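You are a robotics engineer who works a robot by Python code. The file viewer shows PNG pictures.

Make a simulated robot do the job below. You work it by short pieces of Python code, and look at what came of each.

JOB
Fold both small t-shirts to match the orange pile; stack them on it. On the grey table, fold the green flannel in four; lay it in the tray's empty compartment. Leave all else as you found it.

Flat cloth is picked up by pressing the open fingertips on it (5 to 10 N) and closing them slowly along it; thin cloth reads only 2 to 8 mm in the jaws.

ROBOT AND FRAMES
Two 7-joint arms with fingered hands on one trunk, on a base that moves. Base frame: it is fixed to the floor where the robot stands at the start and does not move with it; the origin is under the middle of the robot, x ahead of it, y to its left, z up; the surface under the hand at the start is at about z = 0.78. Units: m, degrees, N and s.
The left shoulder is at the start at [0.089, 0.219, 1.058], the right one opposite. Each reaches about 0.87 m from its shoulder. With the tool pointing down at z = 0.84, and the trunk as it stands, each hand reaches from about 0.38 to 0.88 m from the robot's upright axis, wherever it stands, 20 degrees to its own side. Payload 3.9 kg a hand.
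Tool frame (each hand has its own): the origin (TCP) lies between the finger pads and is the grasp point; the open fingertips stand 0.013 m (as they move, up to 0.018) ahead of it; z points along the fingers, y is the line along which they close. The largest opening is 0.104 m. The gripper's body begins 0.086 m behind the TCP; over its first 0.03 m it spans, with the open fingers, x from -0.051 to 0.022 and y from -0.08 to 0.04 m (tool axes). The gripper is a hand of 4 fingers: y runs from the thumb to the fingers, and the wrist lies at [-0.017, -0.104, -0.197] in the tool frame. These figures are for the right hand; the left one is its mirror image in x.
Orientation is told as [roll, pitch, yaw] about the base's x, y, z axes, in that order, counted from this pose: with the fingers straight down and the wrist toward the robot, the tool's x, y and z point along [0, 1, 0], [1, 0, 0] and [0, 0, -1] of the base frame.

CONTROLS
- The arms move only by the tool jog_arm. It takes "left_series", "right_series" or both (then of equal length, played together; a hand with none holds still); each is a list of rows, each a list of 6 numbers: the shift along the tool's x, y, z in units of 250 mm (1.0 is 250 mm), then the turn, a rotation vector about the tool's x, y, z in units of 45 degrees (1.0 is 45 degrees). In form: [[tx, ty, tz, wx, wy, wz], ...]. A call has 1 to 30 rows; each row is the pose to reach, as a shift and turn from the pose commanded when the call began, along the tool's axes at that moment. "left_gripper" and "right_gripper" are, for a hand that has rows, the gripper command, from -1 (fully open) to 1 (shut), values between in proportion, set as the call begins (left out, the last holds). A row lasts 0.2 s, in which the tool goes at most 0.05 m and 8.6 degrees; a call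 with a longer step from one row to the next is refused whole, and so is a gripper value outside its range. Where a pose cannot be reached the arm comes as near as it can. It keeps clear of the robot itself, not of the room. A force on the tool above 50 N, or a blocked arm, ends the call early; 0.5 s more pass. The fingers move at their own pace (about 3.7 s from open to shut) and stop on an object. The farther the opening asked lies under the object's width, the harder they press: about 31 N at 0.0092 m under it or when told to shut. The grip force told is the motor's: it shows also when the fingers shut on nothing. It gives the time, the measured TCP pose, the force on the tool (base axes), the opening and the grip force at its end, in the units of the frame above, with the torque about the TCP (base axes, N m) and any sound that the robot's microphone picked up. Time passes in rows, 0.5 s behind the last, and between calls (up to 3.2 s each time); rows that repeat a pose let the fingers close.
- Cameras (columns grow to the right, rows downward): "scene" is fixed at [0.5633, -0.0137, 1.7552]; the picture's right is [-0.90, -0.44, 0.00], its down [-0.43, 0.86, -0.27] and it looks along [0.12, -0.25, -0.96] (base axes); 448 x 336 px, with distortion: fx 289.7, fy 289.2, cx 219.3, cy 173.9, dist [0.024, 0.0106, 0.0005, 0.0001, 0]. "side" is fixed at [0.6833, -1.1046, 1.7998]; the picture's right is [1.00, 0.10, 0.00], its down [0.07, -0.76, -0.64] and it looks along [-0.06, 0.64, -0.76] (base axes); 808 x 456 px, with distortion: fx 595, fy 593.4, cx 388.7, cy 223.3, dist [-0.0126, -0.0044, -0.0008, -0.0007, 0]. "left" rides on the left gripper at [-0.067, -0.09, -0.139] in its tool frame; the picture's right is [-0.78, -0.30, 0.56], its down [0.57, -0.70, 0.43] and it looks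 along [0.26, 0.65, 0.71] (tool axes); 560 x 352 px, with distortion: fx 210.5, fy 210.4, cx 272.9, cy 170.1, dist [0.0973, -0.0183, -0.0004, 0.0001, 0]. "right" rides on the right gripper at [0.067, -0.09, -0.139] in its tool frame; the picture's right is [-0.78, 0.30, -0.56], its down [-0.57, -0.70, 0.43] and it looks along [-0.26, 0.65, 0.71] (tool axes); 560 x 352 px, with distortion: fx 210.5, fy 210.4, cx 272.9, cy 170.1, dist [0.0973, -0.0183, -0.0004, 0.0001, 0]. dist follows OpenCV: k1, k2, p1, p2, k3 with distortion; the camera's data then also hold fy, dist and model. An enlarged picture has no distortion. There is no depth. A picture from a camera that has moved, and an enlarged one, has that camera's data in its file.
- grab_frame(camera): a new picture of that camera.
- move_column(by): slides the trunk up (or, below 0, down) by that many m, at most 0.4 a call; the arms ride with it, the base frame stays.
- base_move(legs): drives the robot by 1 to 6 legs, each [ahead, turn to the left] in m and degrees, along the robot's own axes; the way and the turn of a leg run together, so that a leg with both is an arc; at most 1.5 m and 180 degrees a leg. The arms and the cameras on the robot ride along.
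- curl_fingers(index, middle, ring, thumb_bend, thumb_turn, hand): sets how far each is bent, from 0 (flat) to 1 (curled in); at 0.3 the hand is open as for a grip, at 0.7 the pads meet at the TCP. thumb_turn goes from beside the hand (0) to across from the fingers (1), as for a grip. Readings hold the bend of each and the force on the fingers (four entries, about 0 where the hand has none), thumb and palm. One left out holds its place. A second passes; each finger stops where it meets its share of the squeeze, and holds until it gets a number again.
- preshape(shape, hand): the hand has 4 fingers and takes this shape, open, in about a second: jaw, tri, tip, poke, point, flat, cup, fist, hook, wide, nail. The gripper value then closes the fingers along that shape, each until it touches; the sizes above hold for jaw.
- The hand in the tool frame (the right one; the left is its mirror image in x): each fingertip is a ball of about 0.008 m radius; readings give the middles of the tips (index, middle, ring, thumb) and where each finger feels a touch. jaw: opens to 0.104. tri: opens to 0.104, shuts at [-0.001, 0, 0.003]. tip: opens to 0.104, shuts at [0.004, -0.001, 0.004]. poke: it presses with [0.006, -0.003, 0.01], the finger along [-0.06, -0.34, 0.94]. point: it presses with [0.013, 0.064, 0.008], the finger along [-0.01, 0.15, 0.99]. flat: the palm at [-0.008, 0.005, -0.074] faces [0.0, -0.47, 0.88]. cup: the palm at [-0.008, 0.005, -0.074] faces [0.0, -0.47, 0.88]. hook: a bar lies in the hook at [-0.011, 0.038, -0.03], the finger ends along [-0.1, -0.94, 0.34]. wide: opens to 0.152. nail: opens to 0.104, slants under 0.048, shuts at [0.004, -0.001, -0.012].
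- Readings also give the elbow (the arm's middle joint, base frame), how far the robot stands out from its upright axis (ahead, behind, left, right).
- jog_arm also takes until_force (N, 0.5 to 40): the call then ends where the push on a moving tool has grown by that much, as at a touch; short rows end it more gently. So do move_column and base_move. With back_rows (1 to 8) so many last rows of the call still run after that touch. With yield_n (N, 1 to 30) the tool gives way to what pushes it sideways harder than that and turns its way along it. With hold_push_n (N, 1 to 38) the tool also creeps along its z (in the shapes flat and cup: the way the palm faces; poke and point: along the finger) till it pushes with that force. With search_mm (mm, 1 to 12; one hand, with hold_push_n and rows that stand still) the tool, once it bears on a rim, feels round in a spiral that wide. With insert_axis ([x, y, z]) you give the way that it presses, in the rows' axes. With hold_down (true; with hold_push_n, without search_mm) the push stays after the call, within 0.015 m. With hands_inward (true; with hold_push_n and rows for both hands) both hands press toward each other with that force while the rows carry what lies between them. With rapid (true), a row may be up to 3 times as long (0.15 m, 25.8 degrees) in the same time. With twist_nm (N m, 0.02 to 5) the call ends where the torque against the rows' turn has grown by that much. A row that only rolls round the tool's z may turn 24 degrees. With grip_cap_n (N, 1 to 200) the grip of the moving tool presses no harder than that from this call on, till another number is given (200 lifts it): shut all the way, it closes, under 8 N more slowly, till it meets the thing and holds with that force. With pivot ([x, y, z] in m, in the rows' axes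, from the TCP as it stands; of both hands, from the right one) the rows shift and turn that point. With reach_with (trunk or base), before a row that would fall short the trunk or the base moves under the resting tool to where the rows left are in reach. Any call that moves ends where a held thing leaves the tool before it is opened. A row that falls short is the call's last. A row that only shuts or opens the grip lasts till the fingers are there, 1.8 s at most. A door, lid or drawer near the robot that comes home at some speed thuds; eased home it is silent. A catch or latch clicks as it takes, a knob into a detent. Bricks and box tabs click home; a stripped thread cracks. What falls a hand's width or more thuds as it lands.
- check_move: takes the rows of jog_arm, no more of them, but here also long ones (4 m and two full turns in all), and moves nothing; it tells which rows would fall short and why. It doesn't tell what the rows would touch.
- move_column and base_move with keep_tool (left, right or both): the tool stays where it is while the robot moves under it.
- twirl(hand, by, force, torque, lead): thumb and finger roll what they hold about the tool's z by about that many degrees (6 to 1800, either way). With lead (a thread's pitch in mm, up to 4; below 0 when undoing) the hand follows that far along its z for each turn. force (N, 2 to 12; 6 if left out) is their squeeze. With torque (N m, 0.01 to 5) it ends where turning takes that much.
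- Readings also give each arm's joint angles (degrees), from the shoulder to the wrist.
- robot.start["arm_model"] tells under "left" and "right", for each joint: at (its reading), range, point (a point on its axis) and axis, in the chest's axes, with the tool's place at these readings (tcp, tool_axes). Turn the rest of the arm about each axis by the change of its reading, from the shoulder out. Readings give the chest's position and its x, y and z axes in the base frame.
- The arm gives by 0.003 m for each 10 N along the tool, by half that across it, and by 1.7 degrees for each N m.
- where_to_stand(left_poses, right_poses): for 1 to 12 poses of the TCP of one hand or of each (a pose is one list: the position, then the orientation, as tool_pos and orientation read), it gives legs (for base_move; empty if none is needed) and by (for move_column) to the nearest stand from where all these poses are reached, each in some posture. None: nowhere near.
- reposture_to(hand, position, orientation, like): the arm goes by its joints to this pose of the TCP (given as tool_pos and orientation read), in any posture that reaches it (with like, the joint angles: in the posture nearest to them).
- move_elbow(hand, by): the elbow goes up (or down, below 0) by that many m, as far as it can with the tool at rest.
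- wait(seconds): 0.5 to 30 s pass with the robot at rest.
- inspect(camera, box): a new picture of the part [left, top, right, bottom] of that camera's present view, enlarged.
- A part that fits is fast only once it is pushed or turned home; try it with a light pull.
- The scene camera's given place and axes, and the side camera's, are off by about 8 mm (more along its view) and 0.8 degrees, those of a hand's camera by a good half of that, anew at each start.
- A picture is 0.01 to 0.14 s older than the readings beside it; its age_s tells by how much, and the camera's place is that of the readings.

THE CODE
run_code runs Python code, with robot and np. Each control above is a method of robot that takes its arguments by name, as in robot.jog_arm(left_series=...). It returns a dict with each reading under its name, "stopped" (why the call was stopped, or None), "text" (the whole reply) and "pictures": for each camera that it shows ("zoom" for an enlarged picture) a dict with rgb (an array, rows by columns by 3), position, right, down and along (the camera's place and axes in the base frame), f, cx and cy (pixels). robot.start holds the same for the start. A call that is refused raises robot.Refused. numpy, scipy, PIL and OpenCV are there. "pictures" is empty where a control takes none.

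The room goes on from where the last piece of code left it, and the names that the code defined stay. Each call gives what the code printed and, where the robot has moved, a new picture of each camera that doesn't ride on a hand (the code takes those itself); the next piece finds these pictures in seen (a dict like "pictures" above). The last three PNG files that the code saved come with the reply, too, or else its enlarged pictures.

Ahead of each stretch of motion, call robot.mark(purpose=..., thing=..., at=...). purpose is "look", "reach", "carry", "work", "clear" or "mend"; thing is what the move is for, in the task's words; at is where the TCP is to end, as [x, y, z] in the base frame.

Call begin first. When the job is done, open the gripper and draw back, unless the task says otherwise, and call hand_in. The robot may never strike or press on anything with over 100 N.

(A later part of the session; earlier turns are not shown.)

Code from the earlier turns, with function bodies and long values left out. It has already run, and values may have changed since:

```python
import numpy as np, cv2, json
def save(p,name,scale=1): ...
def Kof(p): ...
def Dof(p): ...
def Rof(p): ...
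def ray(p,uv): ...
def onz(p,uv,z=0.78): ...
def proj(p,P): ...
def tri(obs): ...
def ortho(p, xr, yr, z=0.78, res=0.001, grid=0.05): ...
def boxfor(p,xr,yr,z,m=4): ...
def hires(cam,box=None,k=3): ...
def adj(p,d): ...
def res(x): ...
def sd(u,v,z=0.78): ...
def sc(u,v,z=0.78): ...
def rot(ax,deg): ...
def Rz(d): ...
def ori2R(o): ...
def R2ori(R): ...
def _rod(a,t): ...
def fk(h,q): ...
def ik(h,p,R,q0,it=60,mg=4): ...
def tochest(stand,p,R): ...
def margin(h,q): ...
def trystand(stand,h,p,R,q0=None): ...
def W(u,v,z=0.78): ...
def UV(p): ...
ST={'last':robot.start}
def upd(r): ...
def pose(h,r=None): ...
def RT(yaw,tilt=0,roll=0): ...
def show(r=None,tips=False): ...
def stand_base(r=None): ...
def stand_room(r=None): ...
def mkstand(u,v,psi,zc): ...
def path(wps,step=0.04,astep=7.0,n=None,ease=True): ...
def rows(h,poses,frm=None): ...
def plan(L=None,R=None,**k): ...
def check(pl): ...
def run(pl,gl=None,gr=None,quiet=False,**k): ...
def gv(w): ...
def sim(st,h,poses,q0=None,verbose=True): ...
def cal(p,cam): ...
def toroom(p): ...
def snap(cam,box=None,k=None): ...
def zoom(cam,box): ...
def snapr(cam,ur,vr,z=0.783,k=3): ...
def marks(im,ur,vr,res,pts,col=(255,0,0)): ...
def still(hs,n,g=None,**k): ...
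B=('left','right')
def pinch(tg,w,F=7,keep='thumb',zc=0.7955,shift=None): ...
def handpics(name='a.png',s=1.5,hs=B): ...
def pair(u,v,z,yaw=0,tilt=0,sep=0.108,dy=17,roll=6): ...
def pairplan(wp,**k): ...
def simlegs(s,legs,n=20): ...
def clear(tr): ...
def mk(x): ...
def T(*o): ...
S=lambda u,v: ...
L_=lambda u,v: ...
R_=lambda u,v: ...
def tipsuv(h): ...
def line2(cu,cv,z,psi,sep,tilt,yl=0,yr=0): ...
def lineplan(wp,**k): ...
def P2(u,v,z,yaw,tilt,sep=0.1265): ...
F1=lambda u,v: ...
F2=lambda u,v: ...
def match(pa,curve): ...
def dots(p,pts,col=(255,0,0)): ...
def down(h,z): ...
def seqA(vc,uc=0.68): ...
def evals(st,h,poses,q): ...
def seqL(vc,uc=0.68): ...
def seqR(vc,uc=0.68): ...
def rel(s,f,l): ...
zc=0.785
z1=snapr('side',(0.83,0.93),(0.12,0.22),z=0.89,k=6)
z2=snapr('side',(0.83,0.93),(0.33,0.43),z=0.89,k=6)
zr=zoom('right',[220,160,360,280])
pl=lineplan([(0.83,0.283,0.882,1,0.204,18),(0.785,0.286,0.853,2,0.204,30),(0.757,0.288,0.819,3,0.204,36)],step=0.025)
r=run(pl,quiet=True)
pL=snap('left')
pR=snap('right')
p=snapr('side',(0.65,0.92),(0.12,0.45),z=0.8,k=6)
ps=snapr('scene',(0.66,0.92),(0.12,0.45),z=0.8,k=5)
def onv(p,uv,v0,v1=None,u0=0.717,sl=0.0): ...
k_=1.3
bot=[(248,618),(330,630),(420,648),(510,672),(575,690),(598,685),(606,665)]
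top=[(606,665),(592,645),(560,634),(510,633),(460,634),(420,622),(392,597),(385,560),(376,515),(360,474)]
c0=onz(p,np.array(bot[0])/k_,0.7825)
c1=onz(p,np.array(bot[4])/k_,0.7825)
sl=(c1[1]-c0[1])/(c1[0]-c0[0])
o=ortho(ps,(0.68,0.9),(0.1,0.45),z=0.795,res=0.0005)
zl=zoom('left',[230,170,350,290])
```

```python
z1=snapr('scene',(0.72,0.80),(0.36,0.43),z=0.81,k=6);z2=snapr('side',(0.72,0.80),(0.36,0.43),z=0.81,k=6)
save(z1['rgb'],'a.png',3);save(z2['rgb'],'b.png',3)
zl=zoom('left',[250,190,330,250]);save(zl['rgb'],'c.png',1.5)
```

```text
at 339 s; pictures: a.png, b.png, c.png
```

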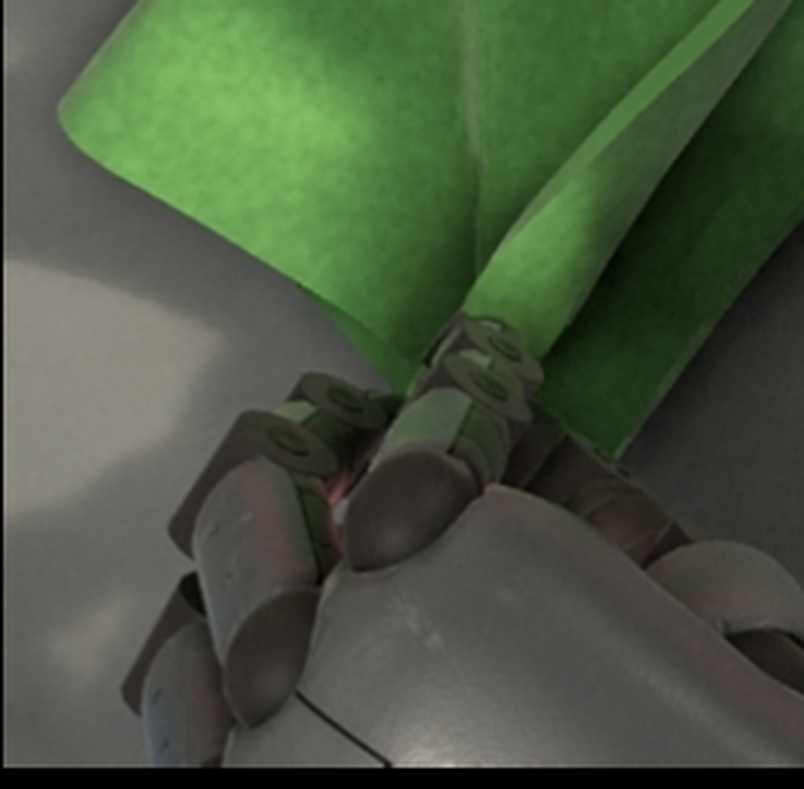

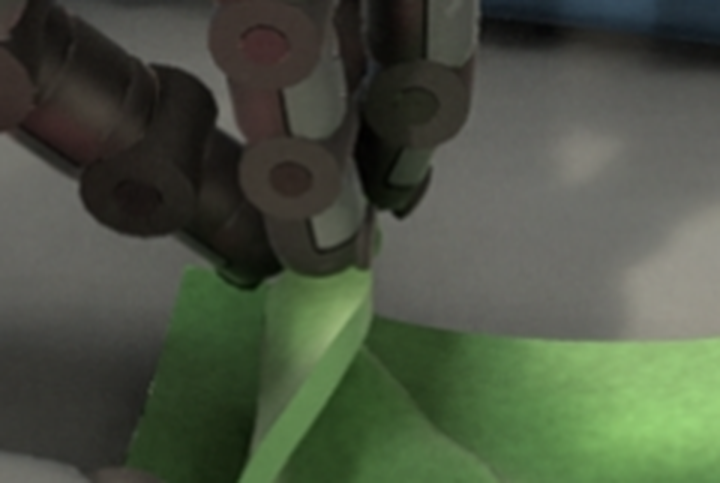

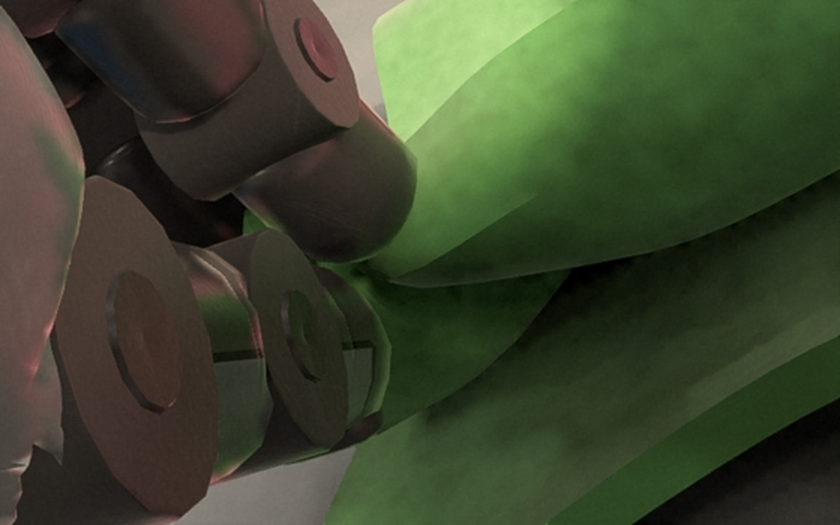

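```python
RL=pose('left')[1];RRt=pose('right')[1]
robot.mark(purpose='work',thing='green flannel',at=W(0.763,0.391,0.821).tolist())
r=run(plan(L=[(W(0.763,0.391,0.821),RL)],n=2,ease=False),quiet=True)
robot.mark(purpose='clear',thing='green flannel',at=W(0.665,0.39,0.88).tolist())
p1=plan(L=[(W(0.767,0.391,0.824),RT(3,32))],R=[(W(0.766,0.186,0.823),RT(3,32))],n=4,ease=False)
w={'left':[p1['left'][-1],(W(0.735,0.392,0.817),RT(2,20)),(W(0.695,0.392,0.818),RT(0,12)),(W(0.67,0.385,0.88),RT(-8,8))],
   'right':[p1['right'][-1],(W(0.73,0.186,0.816),RT(2,20)),(W(0.68,0.186,0.818),RT(0,12)),(W(0.655,0.165,0.88),RT(0,8))]}
p2=path(w,step=0.022)
pl={h:p1[h]+p2[h] for h in B};print(len(pl['left']));check(pl)
r=run(pl,gl=gv(0.03),gr=gv(0.03),quiet=True);show(r,True)
p=snapr('side',(0.65,0.92),(0.12,0.45),z=0.8,k=6);save(p['rgb'],'c.png',1.3)
ps=snapr('scene',(0.66,0.92),(0.12,0.45),z=0.8,k=5);save(ortho(ps,(0.66,0.9),(0.1,0.45),z=0.792,res=0.0004),'a.png',1)
pL=snap('left');pR=snap('right');save(np.hstack([pL['rgb'],pR['rgb']]),'b.png',1.6)
```

```text
14
every row is in reach
left fingertips at the last pose, as now bent (base frame): [[0.713, 0.283, 0.878], [0.723, 0.298, 0.875], [0.725, 0.316, 0.88], [0.703, 0.296, 0.875]]
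right fingertips at the last pose, as now bent (base frame): [[0.673, 0.081, 0.877], [0.669, 0.063, 0.878], [0.668, 0.045, 0.88], [0.658, 0.076, 0.876]]
t 343.2 stopped: None
  left uvz [0.6697 0.384  0.8802] ori [ 0.2 -7.6 -8. ] F [-0.6, 0.1, 0.1] w 0.0308 g 0.1 q [25, 62, -50, 136, 14, -80, 75]
     tips [[-0.0092, 0.0231, 0.0037], [0.0112, 0.0228, 0.0048], [0.0321, 0.0235, 0.0004], [-0.0004, -0.0242, 0.0029]] [0.0, 0.1, 0.0, 0.0, 0.1, 0.1]
  right uvz [0.6551 0.1651 0.8802] ori [ 0.1 -7.9 -0. ] F [0.1, -0.6, 0.0] w 0.031 g 0.0 q [30, 46, -52, 128, 13, -79, 63]
     tips [[0.0092, 0.0235, 0.0045], [-0.0102, 0.0226, 0.0038], [-0.0297, 0.023, -0.0003], [0.0002, -0.0236, 0.0028]] [0.1, 0.0, 0.0, 0.1, 0.0, 0.0]
  stand [ 0.151  0.321 -9.665  1.148]
at 343 s; pictures: scene, side, c.png, a.png, b.png
```

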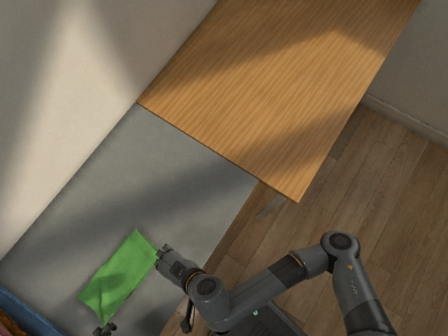

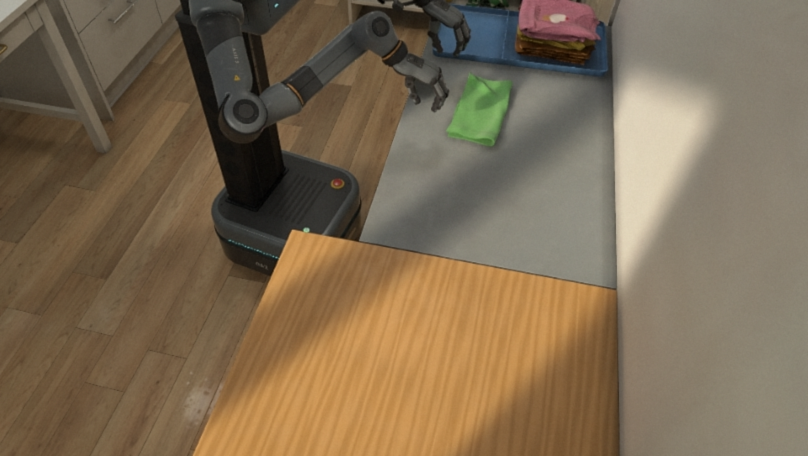

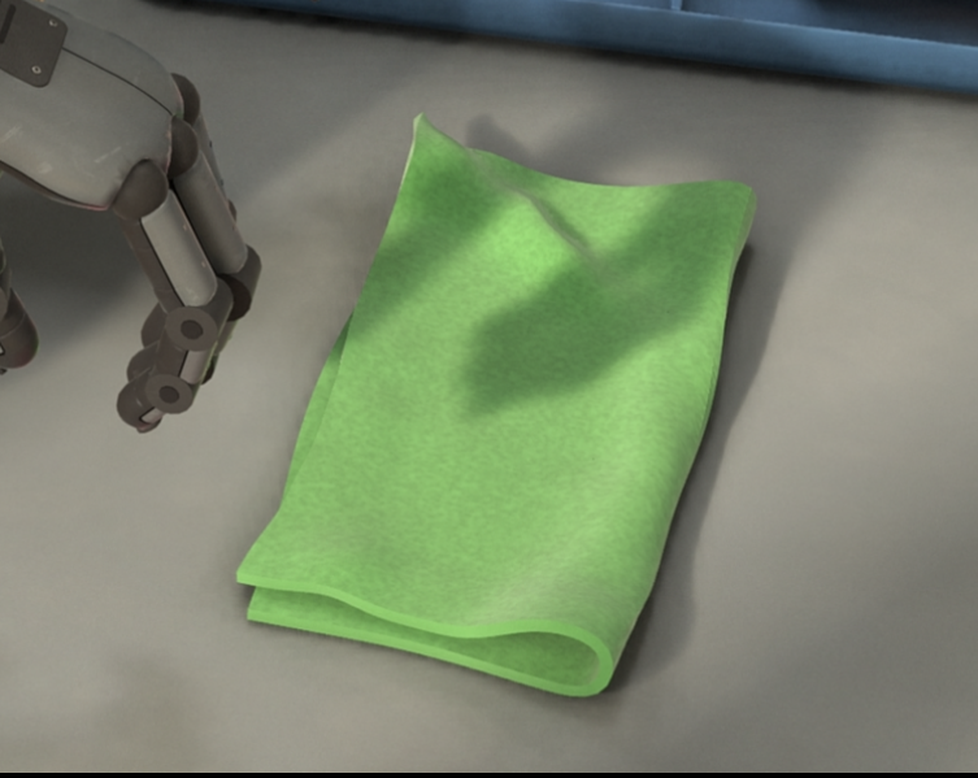

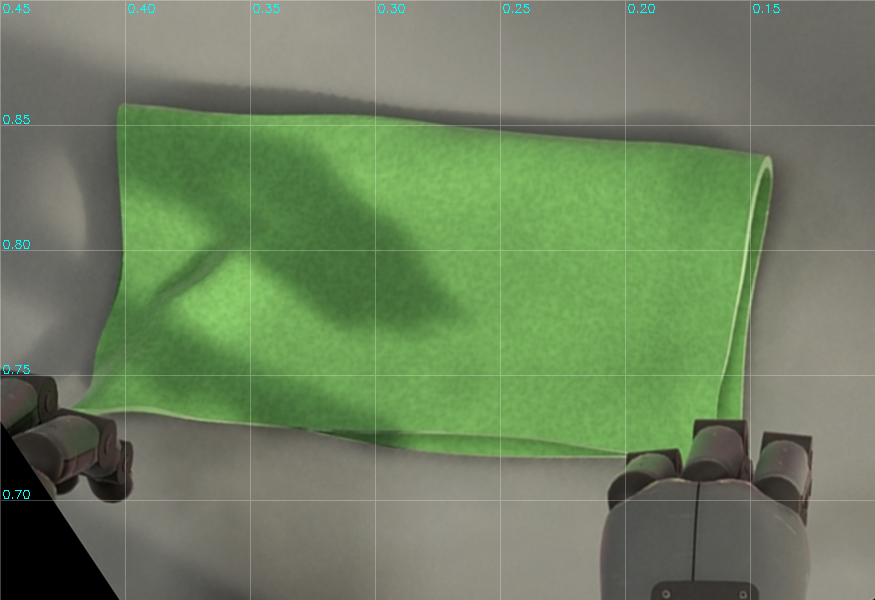

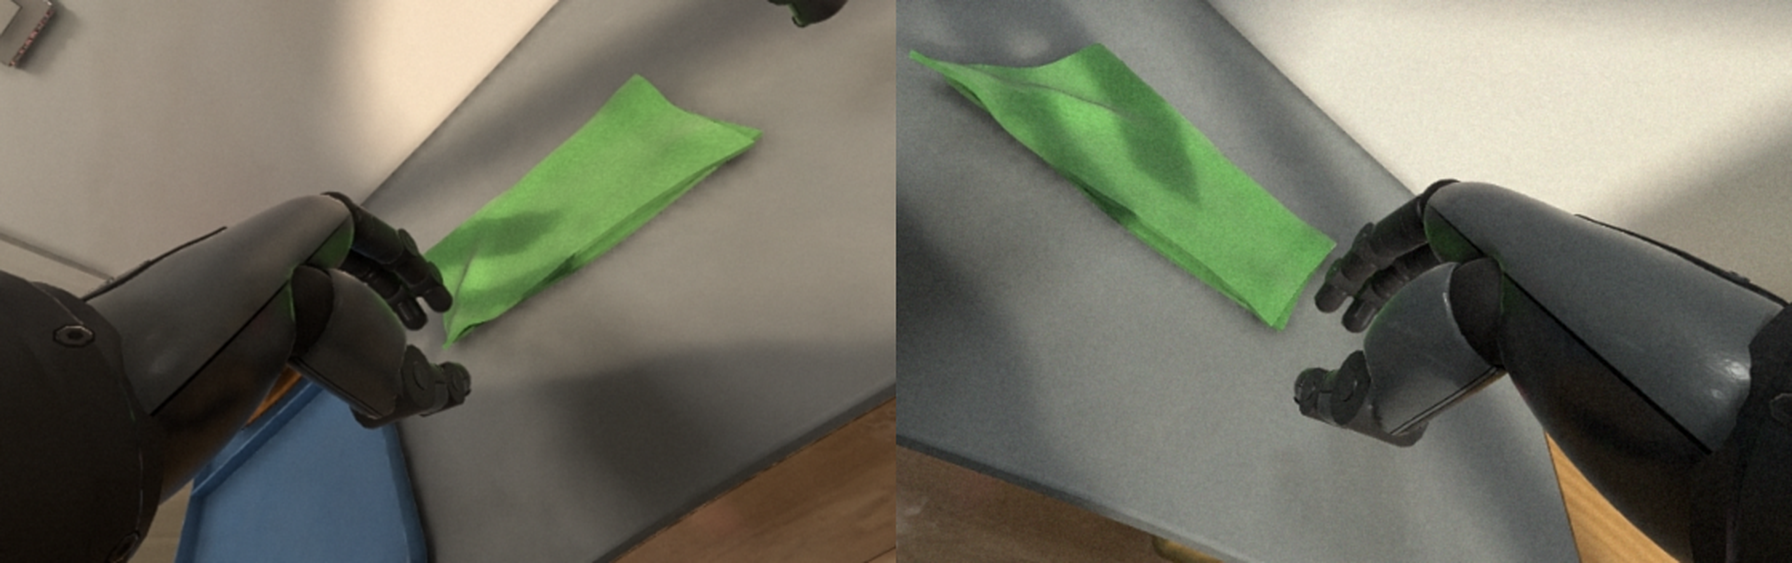

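```python
Rf=RT(-94,-3)
pl=plan(L=[(W(0.735,0.28,0.885),RT(-50,3)),(W(0.768,0.175,0.85),RT(-88,-2)),(W(0.77,0.155,0.818),Rf)],
        R=[(W(0.61,0.05,0.91),RT(0,8)),(W(0.575,-0.03,0.93),RT(0,8)),(W(0.57,-0.04,0.932),RT(0,8))])
print(len(pl['left']));check(pl)
q=sim(stand_base(),'left',pl['left'][3::4]+pl['left'][-1:]);q=sim(stand_base(),'right',pl['right'][-1:])
robot.mark(purpose='reach',thing='green flannel',at=pl['left'][-1][0].tolist())
r=run(pl,gl=gv(0.042),quiet=True);show(r,True)
p=snapr('side',(0.68,0.88),(0.09,0.24),z=0.8,k=6);save(dots(p,down('left',0.782)),'c.png',1.3)
pL=zoom('left',[160,90,460,340]);save(dots(pL,down('left',0.785)),'b.png',1.6)
print([np.round(t,3) for t in tipsuv('left')])
```

```text
15
every row is in reach
left fingertips at the last pose, as now bent (base frame): [[0.771, 0.028, 0.814], [0.791, 0.023, 0.814], [0.81, 0.019, 0.818], [0.79, 0.072, 0.817]]
right fingertips at the last pose, as now bent (base frame): [[0.584, -0.112, 0.931], [0.58, -0.132, 0.931], [0.578, -0.152, 0.935], [0.536, -0.115, 0.925]]
   left [0.71 0.34 0.88] [ 36  60 -52 127  30 -65  56] err 0.0 0.0 m 17 elb [0.45 0.72 1.04]
   left [0.74 0.27 0.88] [ 52  53 -58 111  56 -54  24] err 0.0 0.0 m 33 elb [0.51 0.67 1.06]
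   left [0.76 0.2  0.86] [ 63  35 -59  85  80 -58 -17] err 0.0 0.0 m 57 elb [0.55 0.57 1.07]
   left [0.77 0.16 0.82] [ 65  20 -57  62  85 -63 -40] err 0.0 0.0 m 43 elb [0.54 0.5  1.05]
   right [ 0.57 -0.04  0.93] [-23  87   6 140  43 -48  51] err 0.02 2.2 m 4 elb [ 0.12 -0.19  1.13]
t 346.8 stopped: None
  left uvz [0.7712 0.1555 0.8194] ori [  0.2   3.  -94.1] F [-0.5, -0.1, 0.0] w 0.0414 g 0.0 q [67, 21, -60, 62, 88, -61, -40]
     tips [[-0.0091, 0.029, 0.0034], [0.0112, 0.0288, 0.0041], [0.032, 0.0288, 0.0005], [-0.0004, -0.0301, 0.003]] [0.0, 0.0, 0.0, 0.0, 0.1, 0.1]
  right uvz [ 0.5705 -0.0404  0.9316] ori [-0.1 -8.1  0.2] F [0.1, -1.0, -0.1] w 0.031 g 0.1 q [-20, 82, 4, 142, 43, -52, 48]
     tips [[0.0092, 0.0235, 0.0045], [-0.0102, 0.0226, 0.0038], [-0.0297, 0.023, -0.0003], [0.0002, -0.0236, 0.0028]] [0.0, 0.0, 0.0, 0.0, 0.0, 0.1]
  stand [ 0.151  0.321 -9.665  1.148]
[array([0.76 , 0.127, 0.814]), array([0.78 , 0.126, 0.814]), array([0.801, 0.125, 0.818]), array([0.773, 0.186, 0.818])]
at 347 s; pictures: scene, side, c.png, b.png
```

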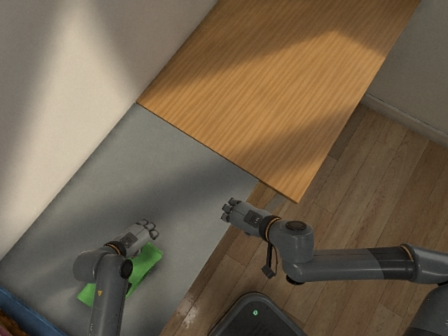

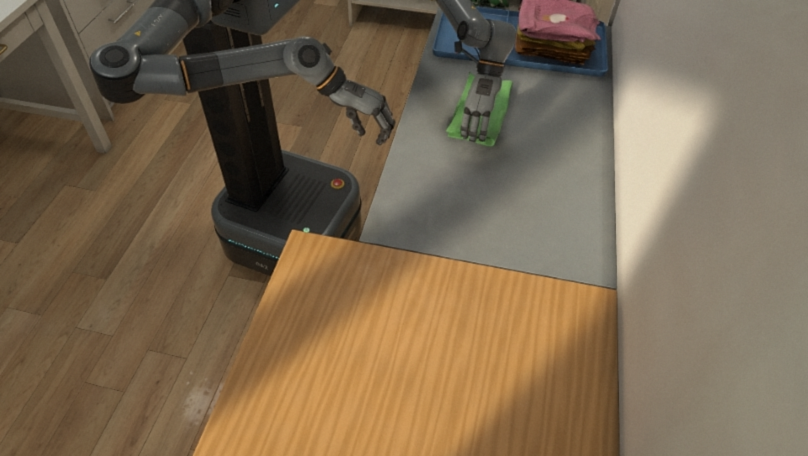

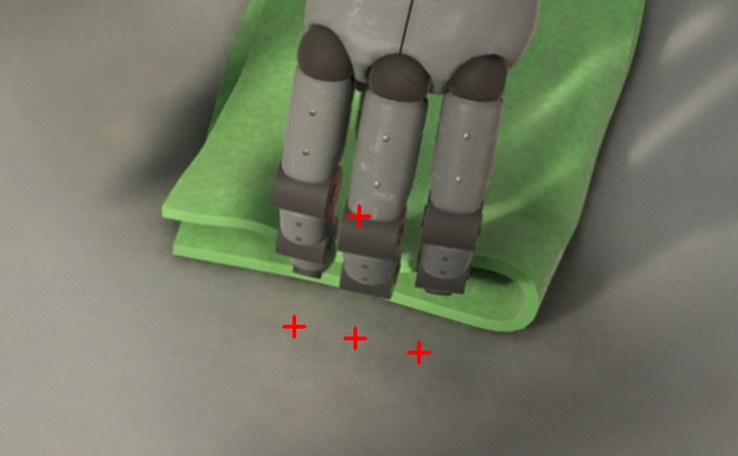

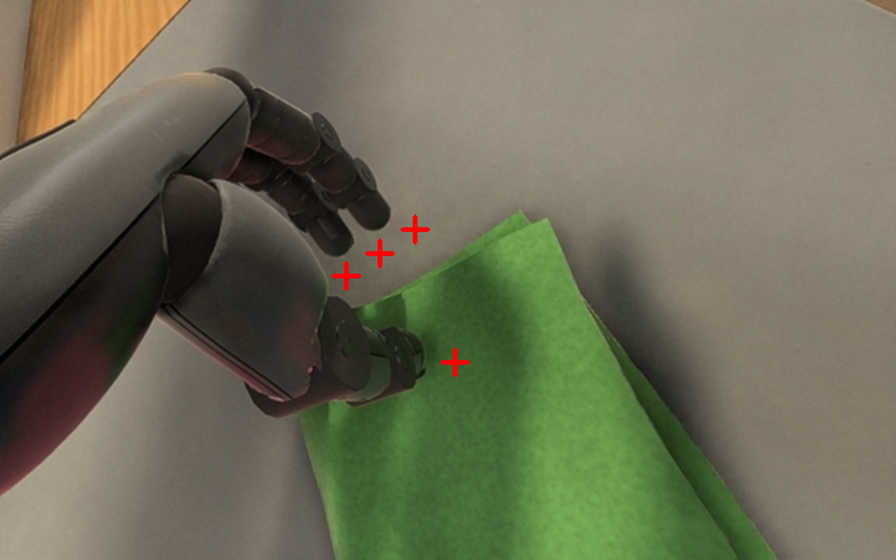

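```python
robot.mark(purpose='reach',thing='green flannel',at=W(0.769,0.152,0.796).tolist())
pl=path({'left':[pose('left'),(W(0.769,0.152,0.799),Rf)]},n=3,ease=False);pl['left']+=[pl['left'][-1]]*3
r=run(pl,hold_push_n=7,quiet=True);show(r,True);print(r['text'][-900:])
p=snapr('side',(0.70,0.86),(0.10,0.22),z=0.8,k=6);save(p['rgb'],'c.png',1.5)
pL=zoom('left',[210,130,390,290]);save(pL['rgb'],'b.png',1.6)
pR=snap('right');save(pR['rgb'],'a.png',1.6)
```

```text
t 348.2 stopped: None
  left uvz [0.7687 0.1524 0.7956] ori [  0.4   3.1 -93.9] F [0.7, 0.6, 8.7] w 0.0429 g 0.0 q [66, 18, -61, 59, 87, -60, -42]
     tips [[-0.0094, 0.0282, 0.0045], [0.0112, 0.0288, 0.0041], [0.032, 0.0288, 0.0005], [-0.0008, -0.0314, 0.0033]] [4.0, 0.0, 0.0, 0.1, 0.0, 0.0]
  right uvz [ 0.5696 -0.0398  0.9318] ori [-0.2 -8.2  0.2] F [0.2, -1.1, -0.3] w 0.031 g 0.1 q [-20, 82, 4, 142, 43, -52, 48]
     tips [[0.0092, 0.0235, 0.0045], [-0.0102, 0.0226, 0.0038], [-0.0297, 0.023, -0.0003], [0.0002, -0.0236, 0.0028]] [0.0, 0.1, 0.1, 0.0, 0.0, 0.0]
  stand [ 0.15   0.321 -9.66   1.148]
right_tool_pos: [0.5587, -0.1177, 0.9318]
right_orientation: [-0.2, -8.2, -7.7]
right_contact_force: [0.2, -1.1, -0.3]
right_mean force: [0.15, -0.89, -0.22]
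right_torque: [0.14, -0.01, 0.1]
right_gripper_width: 0.031
right_gripper_force: 0.1
right_shape: jaw
right_bend: [0.58, 0.59, 0.58, 0.58, 1.0]
right_finger forces: [0.0, 0.1, 0.1, 0.0, 0.0, 0.0]
right_fingertips: [[0.0092, 0.0235, 0.0045], [-0.0102, 0.0226, 0.0038], [-0.0297, 0.023, -0.0003], [0.0002, -0.0236, 0.0028]]
right_joint angles: [-19.9, 82.0, 4.4, 142.4, 42.6, -51.8, 47.5]
right_elbow: [0.087, -0.2041, 1.1079]
left joints allow a turn about the tool's z of: [10.0, -140.0]
trunk travel left (down, up): [-0.6, 0.34]
robot x, y, heading: [0.194, 0.2973, -17.7]
stands out: [0.7, 0.24, 0.31, 0.58]
chest position: [0.1929, 0.2976, 1.1479]
chest axes: [[0.9534, -0.3017, 0.0008], [0.3017, 0.9534, -0.0001], [-0.0007, 0.0003, 1.0]]
at 348 s; pictures: scene, side, c.png, b.png, a.png
```

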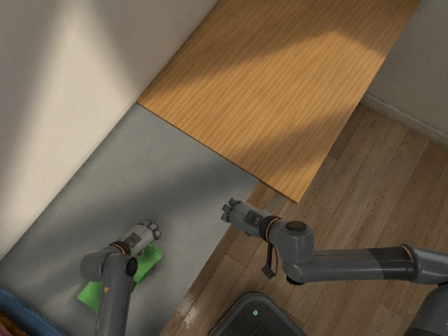

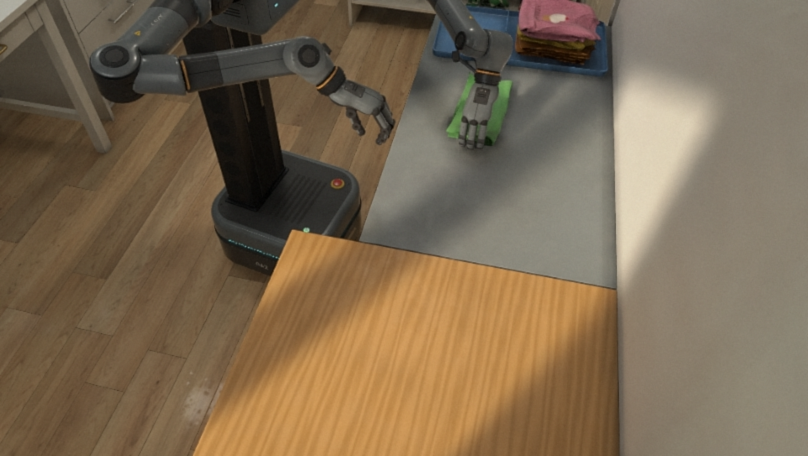

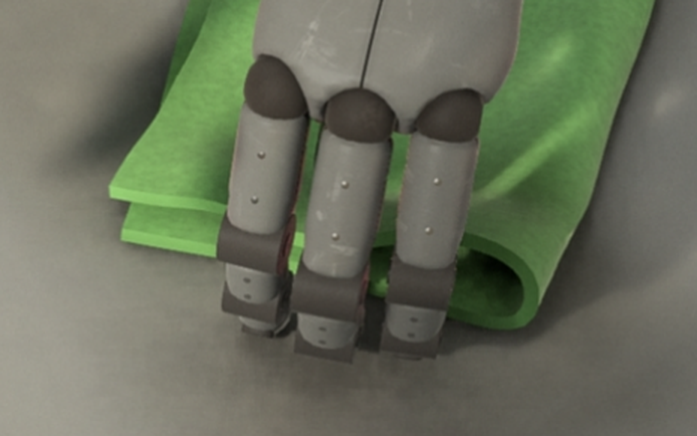

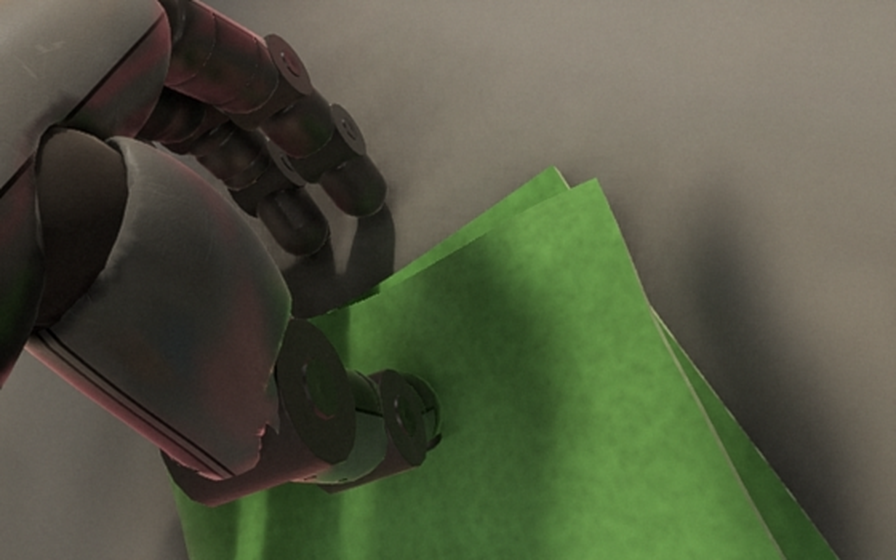

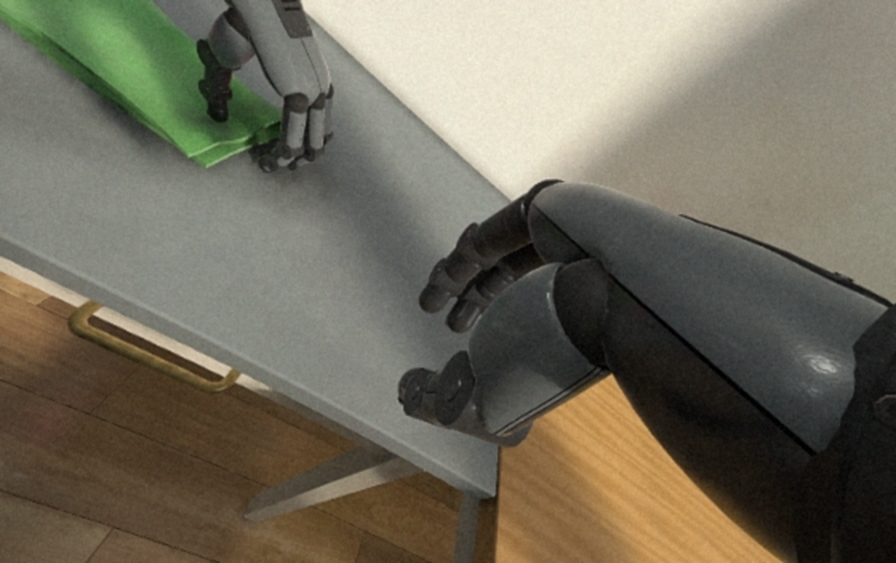

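```python
w=0.042;nr=8
ser=[[0,-w/2*min(1,(i+1)/nr)/0.25,0.0012*min(1,(i+1)/nr)/0.25,0,0,0] for i in range(nr+3)]
robot.mark(purpose='reach',thing='green flannel',at=W(0.77,0.173,0.796).tolist())
r=upd(robot.jog_arm(left_series=ser,left_gripper=1.0,hold_push_n=7));show(r,True)
p=snapr('side',(0.70,0.86),(0.10,0.22),z=0.8,k=6);save(p['rgb'],'c.png',1.5)
pL=zoom('left',[210,130,390,290]);save(pL['rgb'],'b.png',1.6)
pR=zoom('right',[90,20,230,120]);save(pR['rgb'],'a.png',1.6)
```

```text
t 350.7 stopped: None
  left uvz [0.7697 0.1719 0.7973] ori [  0.4   2.9 -93.9] F [-0.3, -1.7, 7.5] w 0.0 g 15.0 q [64, 22, -60, 64, 87, -60, -42]
     tips [[-0.007, 0.0033, 0.0052], [0.011, 0.0039, 0.0049], [0.0289, 0.0008, 0.0016], [0.0012, -0.012, 0.0031]] [0.1, 0.1, 0.0, 0.0, 0.1, 0.0]
  right uvz [ 0.5695 -0.0399  0.9319] ori [-0.1 -8.2  0.2] F [0.1, -0.8, -0.2] w 0.031 g 0.0 q [-20, 82, 4, 142, 43, -52, 48]
     tips [[0.0092, 0.0235, 0.0045], [-0.0102, 0.0226, 0.0038], [-0.0297, 0.023, -0.0003], [0.0002, -0.0236, 0.0028]] [0.0, 0.1, 0.0, 0.0, 0.1, 0.0]
  stand [ 0.15   0.321 -9.66   1.148]
at 351 s; pictures: scene, side, c.png, b.png, a.png
```

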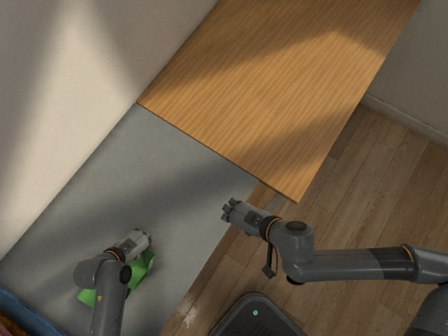

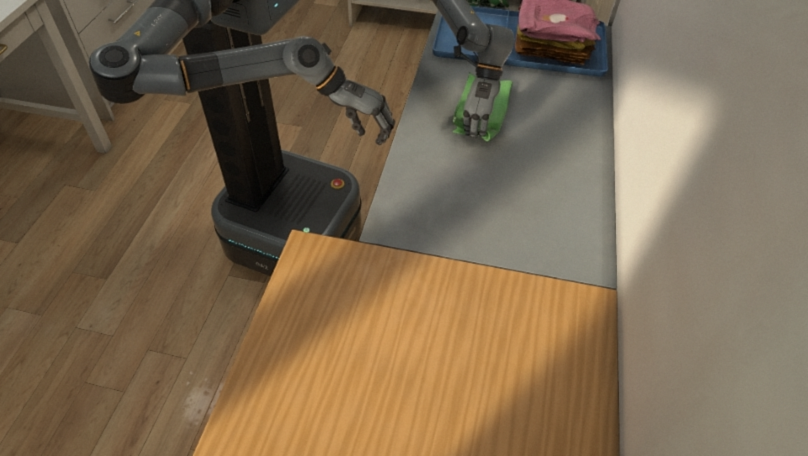

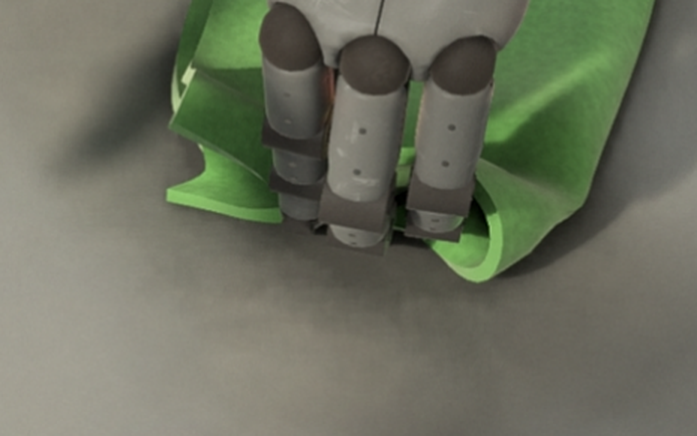

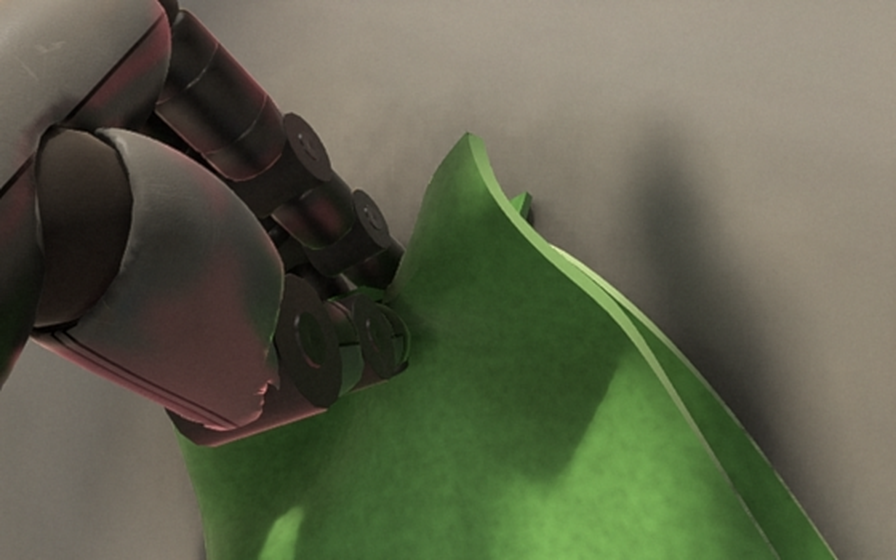

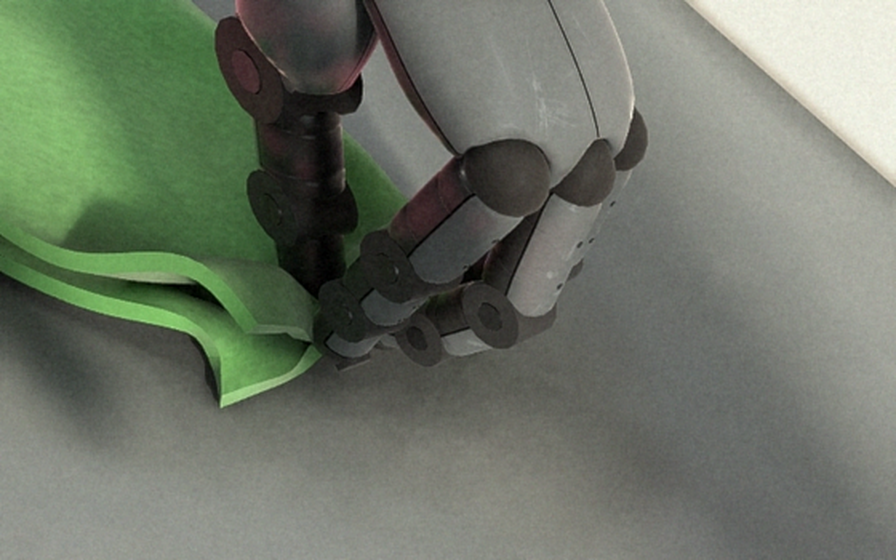

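```python
pl=plan(L=[(W(0.771,0.18,0.825),RT(-94,0)),(W(0.774,0.215,0.868),RT(-94,6)),(W(0.778,0.275,0.892),RT(-94,14))],step=0.025);print(len(pl['left']))
robot.mark(purpose='work',thing='green flannel',at=pl['left'][-1][0].tolist())
r=run(pl,quiet=True);show(r,True)
p=snapr('side',(0.68,0.9),(0.18,0.44),z=0.83,k=6);save(p['rgb'],'c.png',1.3)
pL=snap('left');save(pL['rgb'],'b.png',1.6)
pR=zoom('right',[20,0,200,110]);save(pR['rgb'],'a.png',1.6)
```

```text
8
t 352.7 stopped: None
  left uvz [0.7786 0.277  0.8881] ori [ -0.1 -14.  -93.7] F [-0.6, 0.1, -0.2] w 0.0 g 15.0 q [53, 44, -42, 83, 103, -64, -51]
     tips [[-0.007, 0.0033, 0.0052], [0.011, 0.0039, 0.0049], [0.0289, 0.0008, 0.0016], [0.0012, -0.012, 0.0031]] [0.1, 0.0, 0.0, 0.0, 0.1, 0.1]
  right uvz [ 0.5704 -0.04    0.9315] ori [-0.1 -8.1  0.2] F [0.1, -0.8, 0.0] w 0.031 g 0.1 q [-20, 82, 4, 142, 43, -52, 48]
     tips [[0.0092, 0.0235, 0.0045], [-0.0102, 0.0226, 0.0038], [-0.0297, 0.023, -0.0003], [0.0002, -0.0236, 0.0028]] [0.0, 0.1, 0.0, 0.0, 0.1, 0.0]
  stand [ 0.151  0.321 -9.665  1.148]
at 354 s; pictures: scene, side, c.png, b.png, a.png
```

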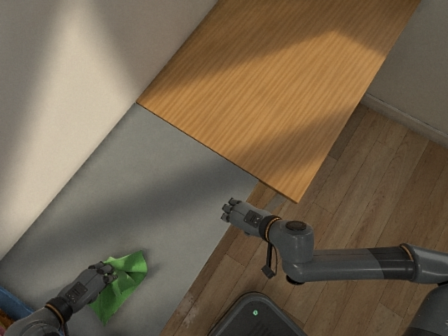

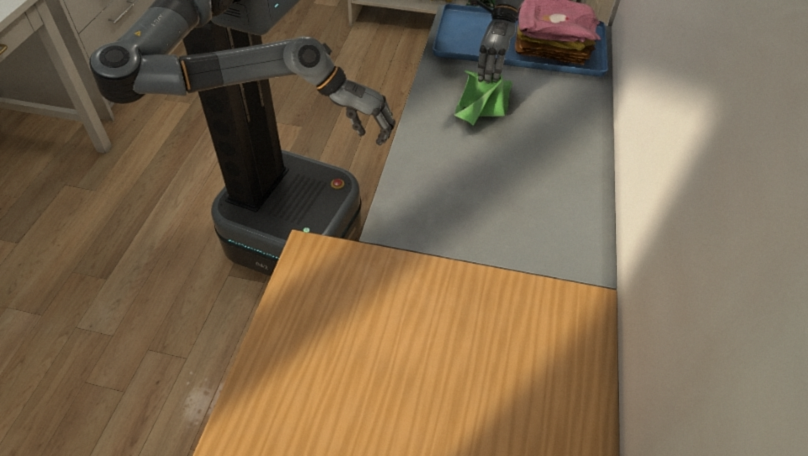

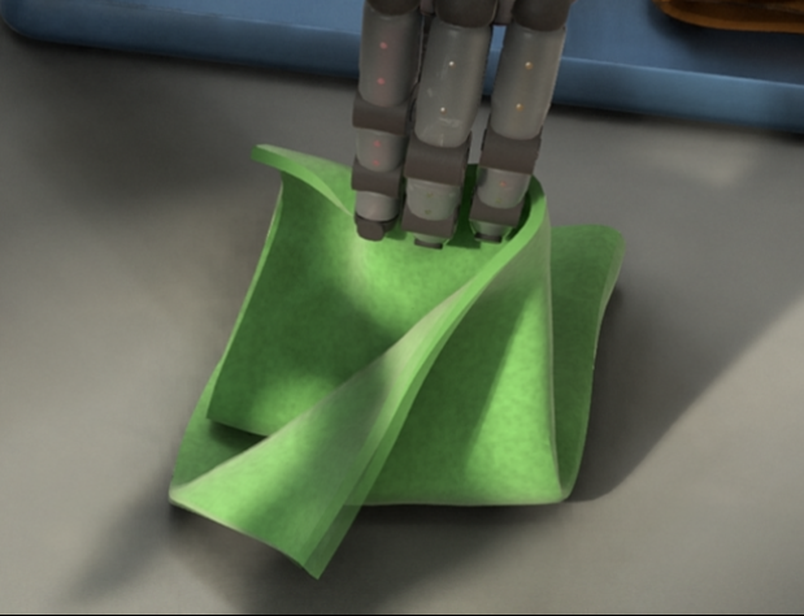

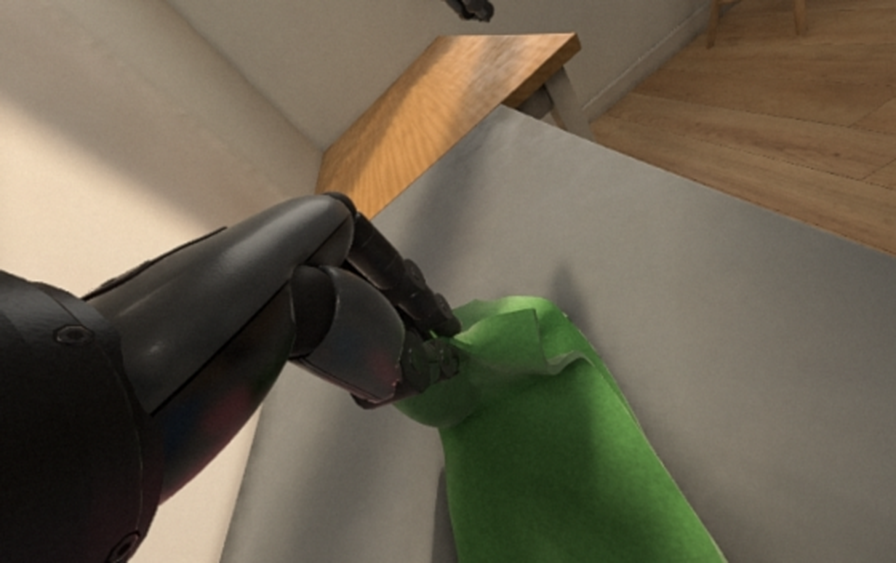

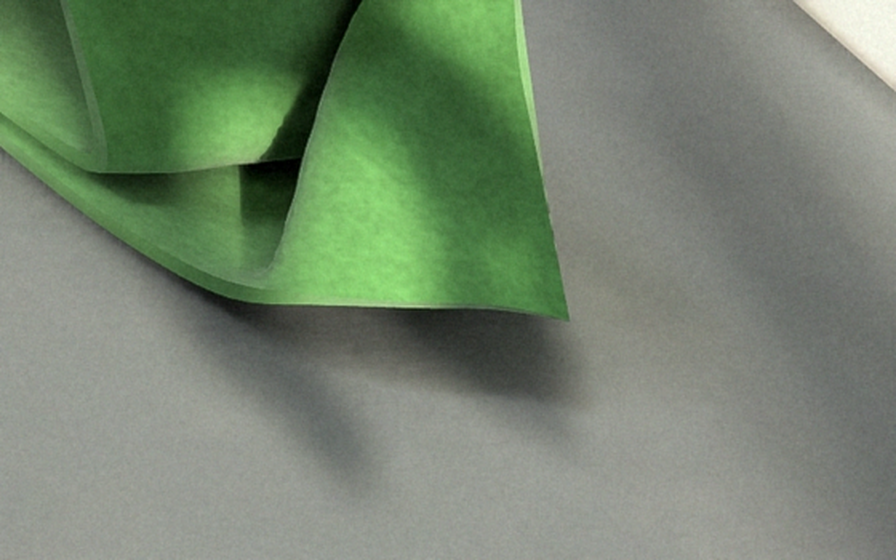

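```python
ps=snapr('scene',(0.66,0.92),(0.12,0.45),z=0.8,k=5);save(ortho(ps,(0.66,0.9),(0.15,0.45),z=0.795,res=0.0004),'a.png',1)
print('flap corner',T((p,(319/1.3,578/1.3)),(pR,(568/1.6,320/1.6))),'flap root',T((p,(170/1.3,497/1.3)),(pR,(255/1.6,298/1.6))),'inner root',T((p,(208/1.3,418/1.3)),(pR,(100/1.6,170/1.6))))
q=np.array(ST['last']['left_joint angles'])
for ps_ in [(W(0.787,0.39,0.824),RT(-92,22)),(W(0.787,0.39,0.824),RT(-92,30)),(W(0.785,0.44,0.825),RT(-90,10))]:
    q,ep,er,pts=trystand(stand_base(),'left',*ps_,q);print(np.round([UV(x) for x in pts[3:]],3).tolist())
pw=snapr('side',(0.65,1.1),(0.3,0.75),z=0.9,k=3);save(pw['rgb'],'b.png',1.2)
```

```text
flap corner (array([0.776, 0.189, 0.802]), array([0.0012, 0.0012])) flap root (array([0.721, 0.236, 0.787]), array([0.0012, 0.0012])) inner root (array([0.727, 0.281, 0.787]), array([0.0012, 0.0012]))
[[0.47, 0.654, 0.985], [0.58, 0.627, 0.981], [0.81, 0.56, 0.967], [0.808, 0.513, 0.939]]
[[0.464, 0.639, 0.968], [0.576, 0.624, 0.962], [0.81, 0.578, 0.942], [0.809, 0.527, 0.921]]
[[0.466, 0.686, 1.011], [0.575, 0.653, 1.009], [0.802, 0.577, 1.0], [0.802, 0.537, 0.963]]
at 354 s; pictures: a.png, b.png
```

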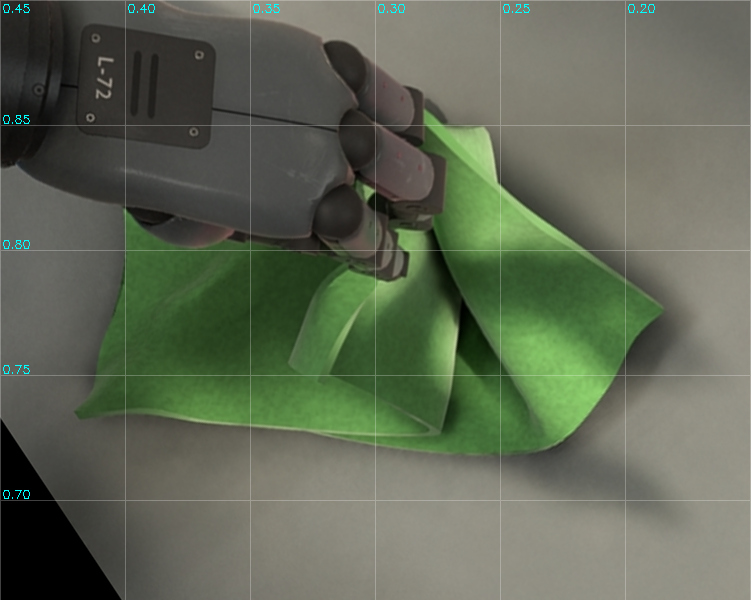

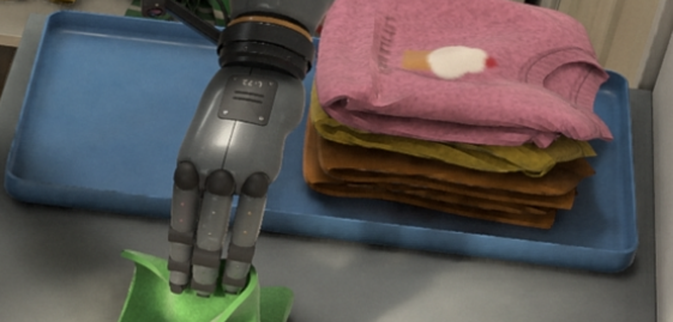

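```python
pl=plan(L=[(W(0.782,0.335,0.875),RT(-94,18)),(W(0.786,0.375,0.845),RT(-93,21)),(W(0.787,0.388,0.825),RT(-92,22))],step=0.025);print(len(pl['left']))
robot.mark(purpose='work',thing='green flannel',at=pl['left'][-1][0].tolist())
r=run(pl,quiet=True);show(r,True)
p=snapr('side',(0.68,0.9),(0.2,0.45),z=0.81,k=6);save(p['rgb'],'c.png',1.3)
ps=snapr('scene',(0.66,0.92),(0.15,0.45),z=0.8,k=5);save(ortho(ps,(0.66,0.9),(0.18,0.46),z=0.8,res=0.0004),'a.png',1)
pL=snap('left');pR=zoom('right',[0,0,200,110]);save(np.vstack([pL['rgb'],pR['rgb']]),'b.png',1.5)
```

```text
8
t 355.9 stopped: None
  left uvz [0.7866 0.3873 0.8246] ori [ -0.3 -22.  -91.9] F [-0.9, -0.1, -0.2] w 0.0 g 14.6 q [40, 48, -33, 75, 115, -68, -73]
     tips [[-0.007, 0.0033, 0.0052], [0.011, 0.0039, 0.0049], [0.0289, 0.0008, 0.0016], [0.001, -0.0122, 0.002]] [0.0, 0.0, 0.1, 0.1, 0.0, 0.1]
  right uvz [ 0.5703 -0.04    0.9316] ori [-0.1 -8.1  0.2] F [0.0, -0.8, -0.1] w 0.031 g 0.1 q [-20, 82, 5, 142, 43, -52, 48]
     tips [[0.0092, 0.0235, 0.0045], [-0.0102, 0.0226, 0.0038], [-0.0297, 0.023, -0.0003], [0.0002, -0.0236, 0.0028]] [0.1, 0.1, 0.1, 0.1, 0.1, 0.1]
  stand [ 0.151  0.321 -9.665  1.147]
at 356 s; pictures: scene, side, c.png, a.png, b.png
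```

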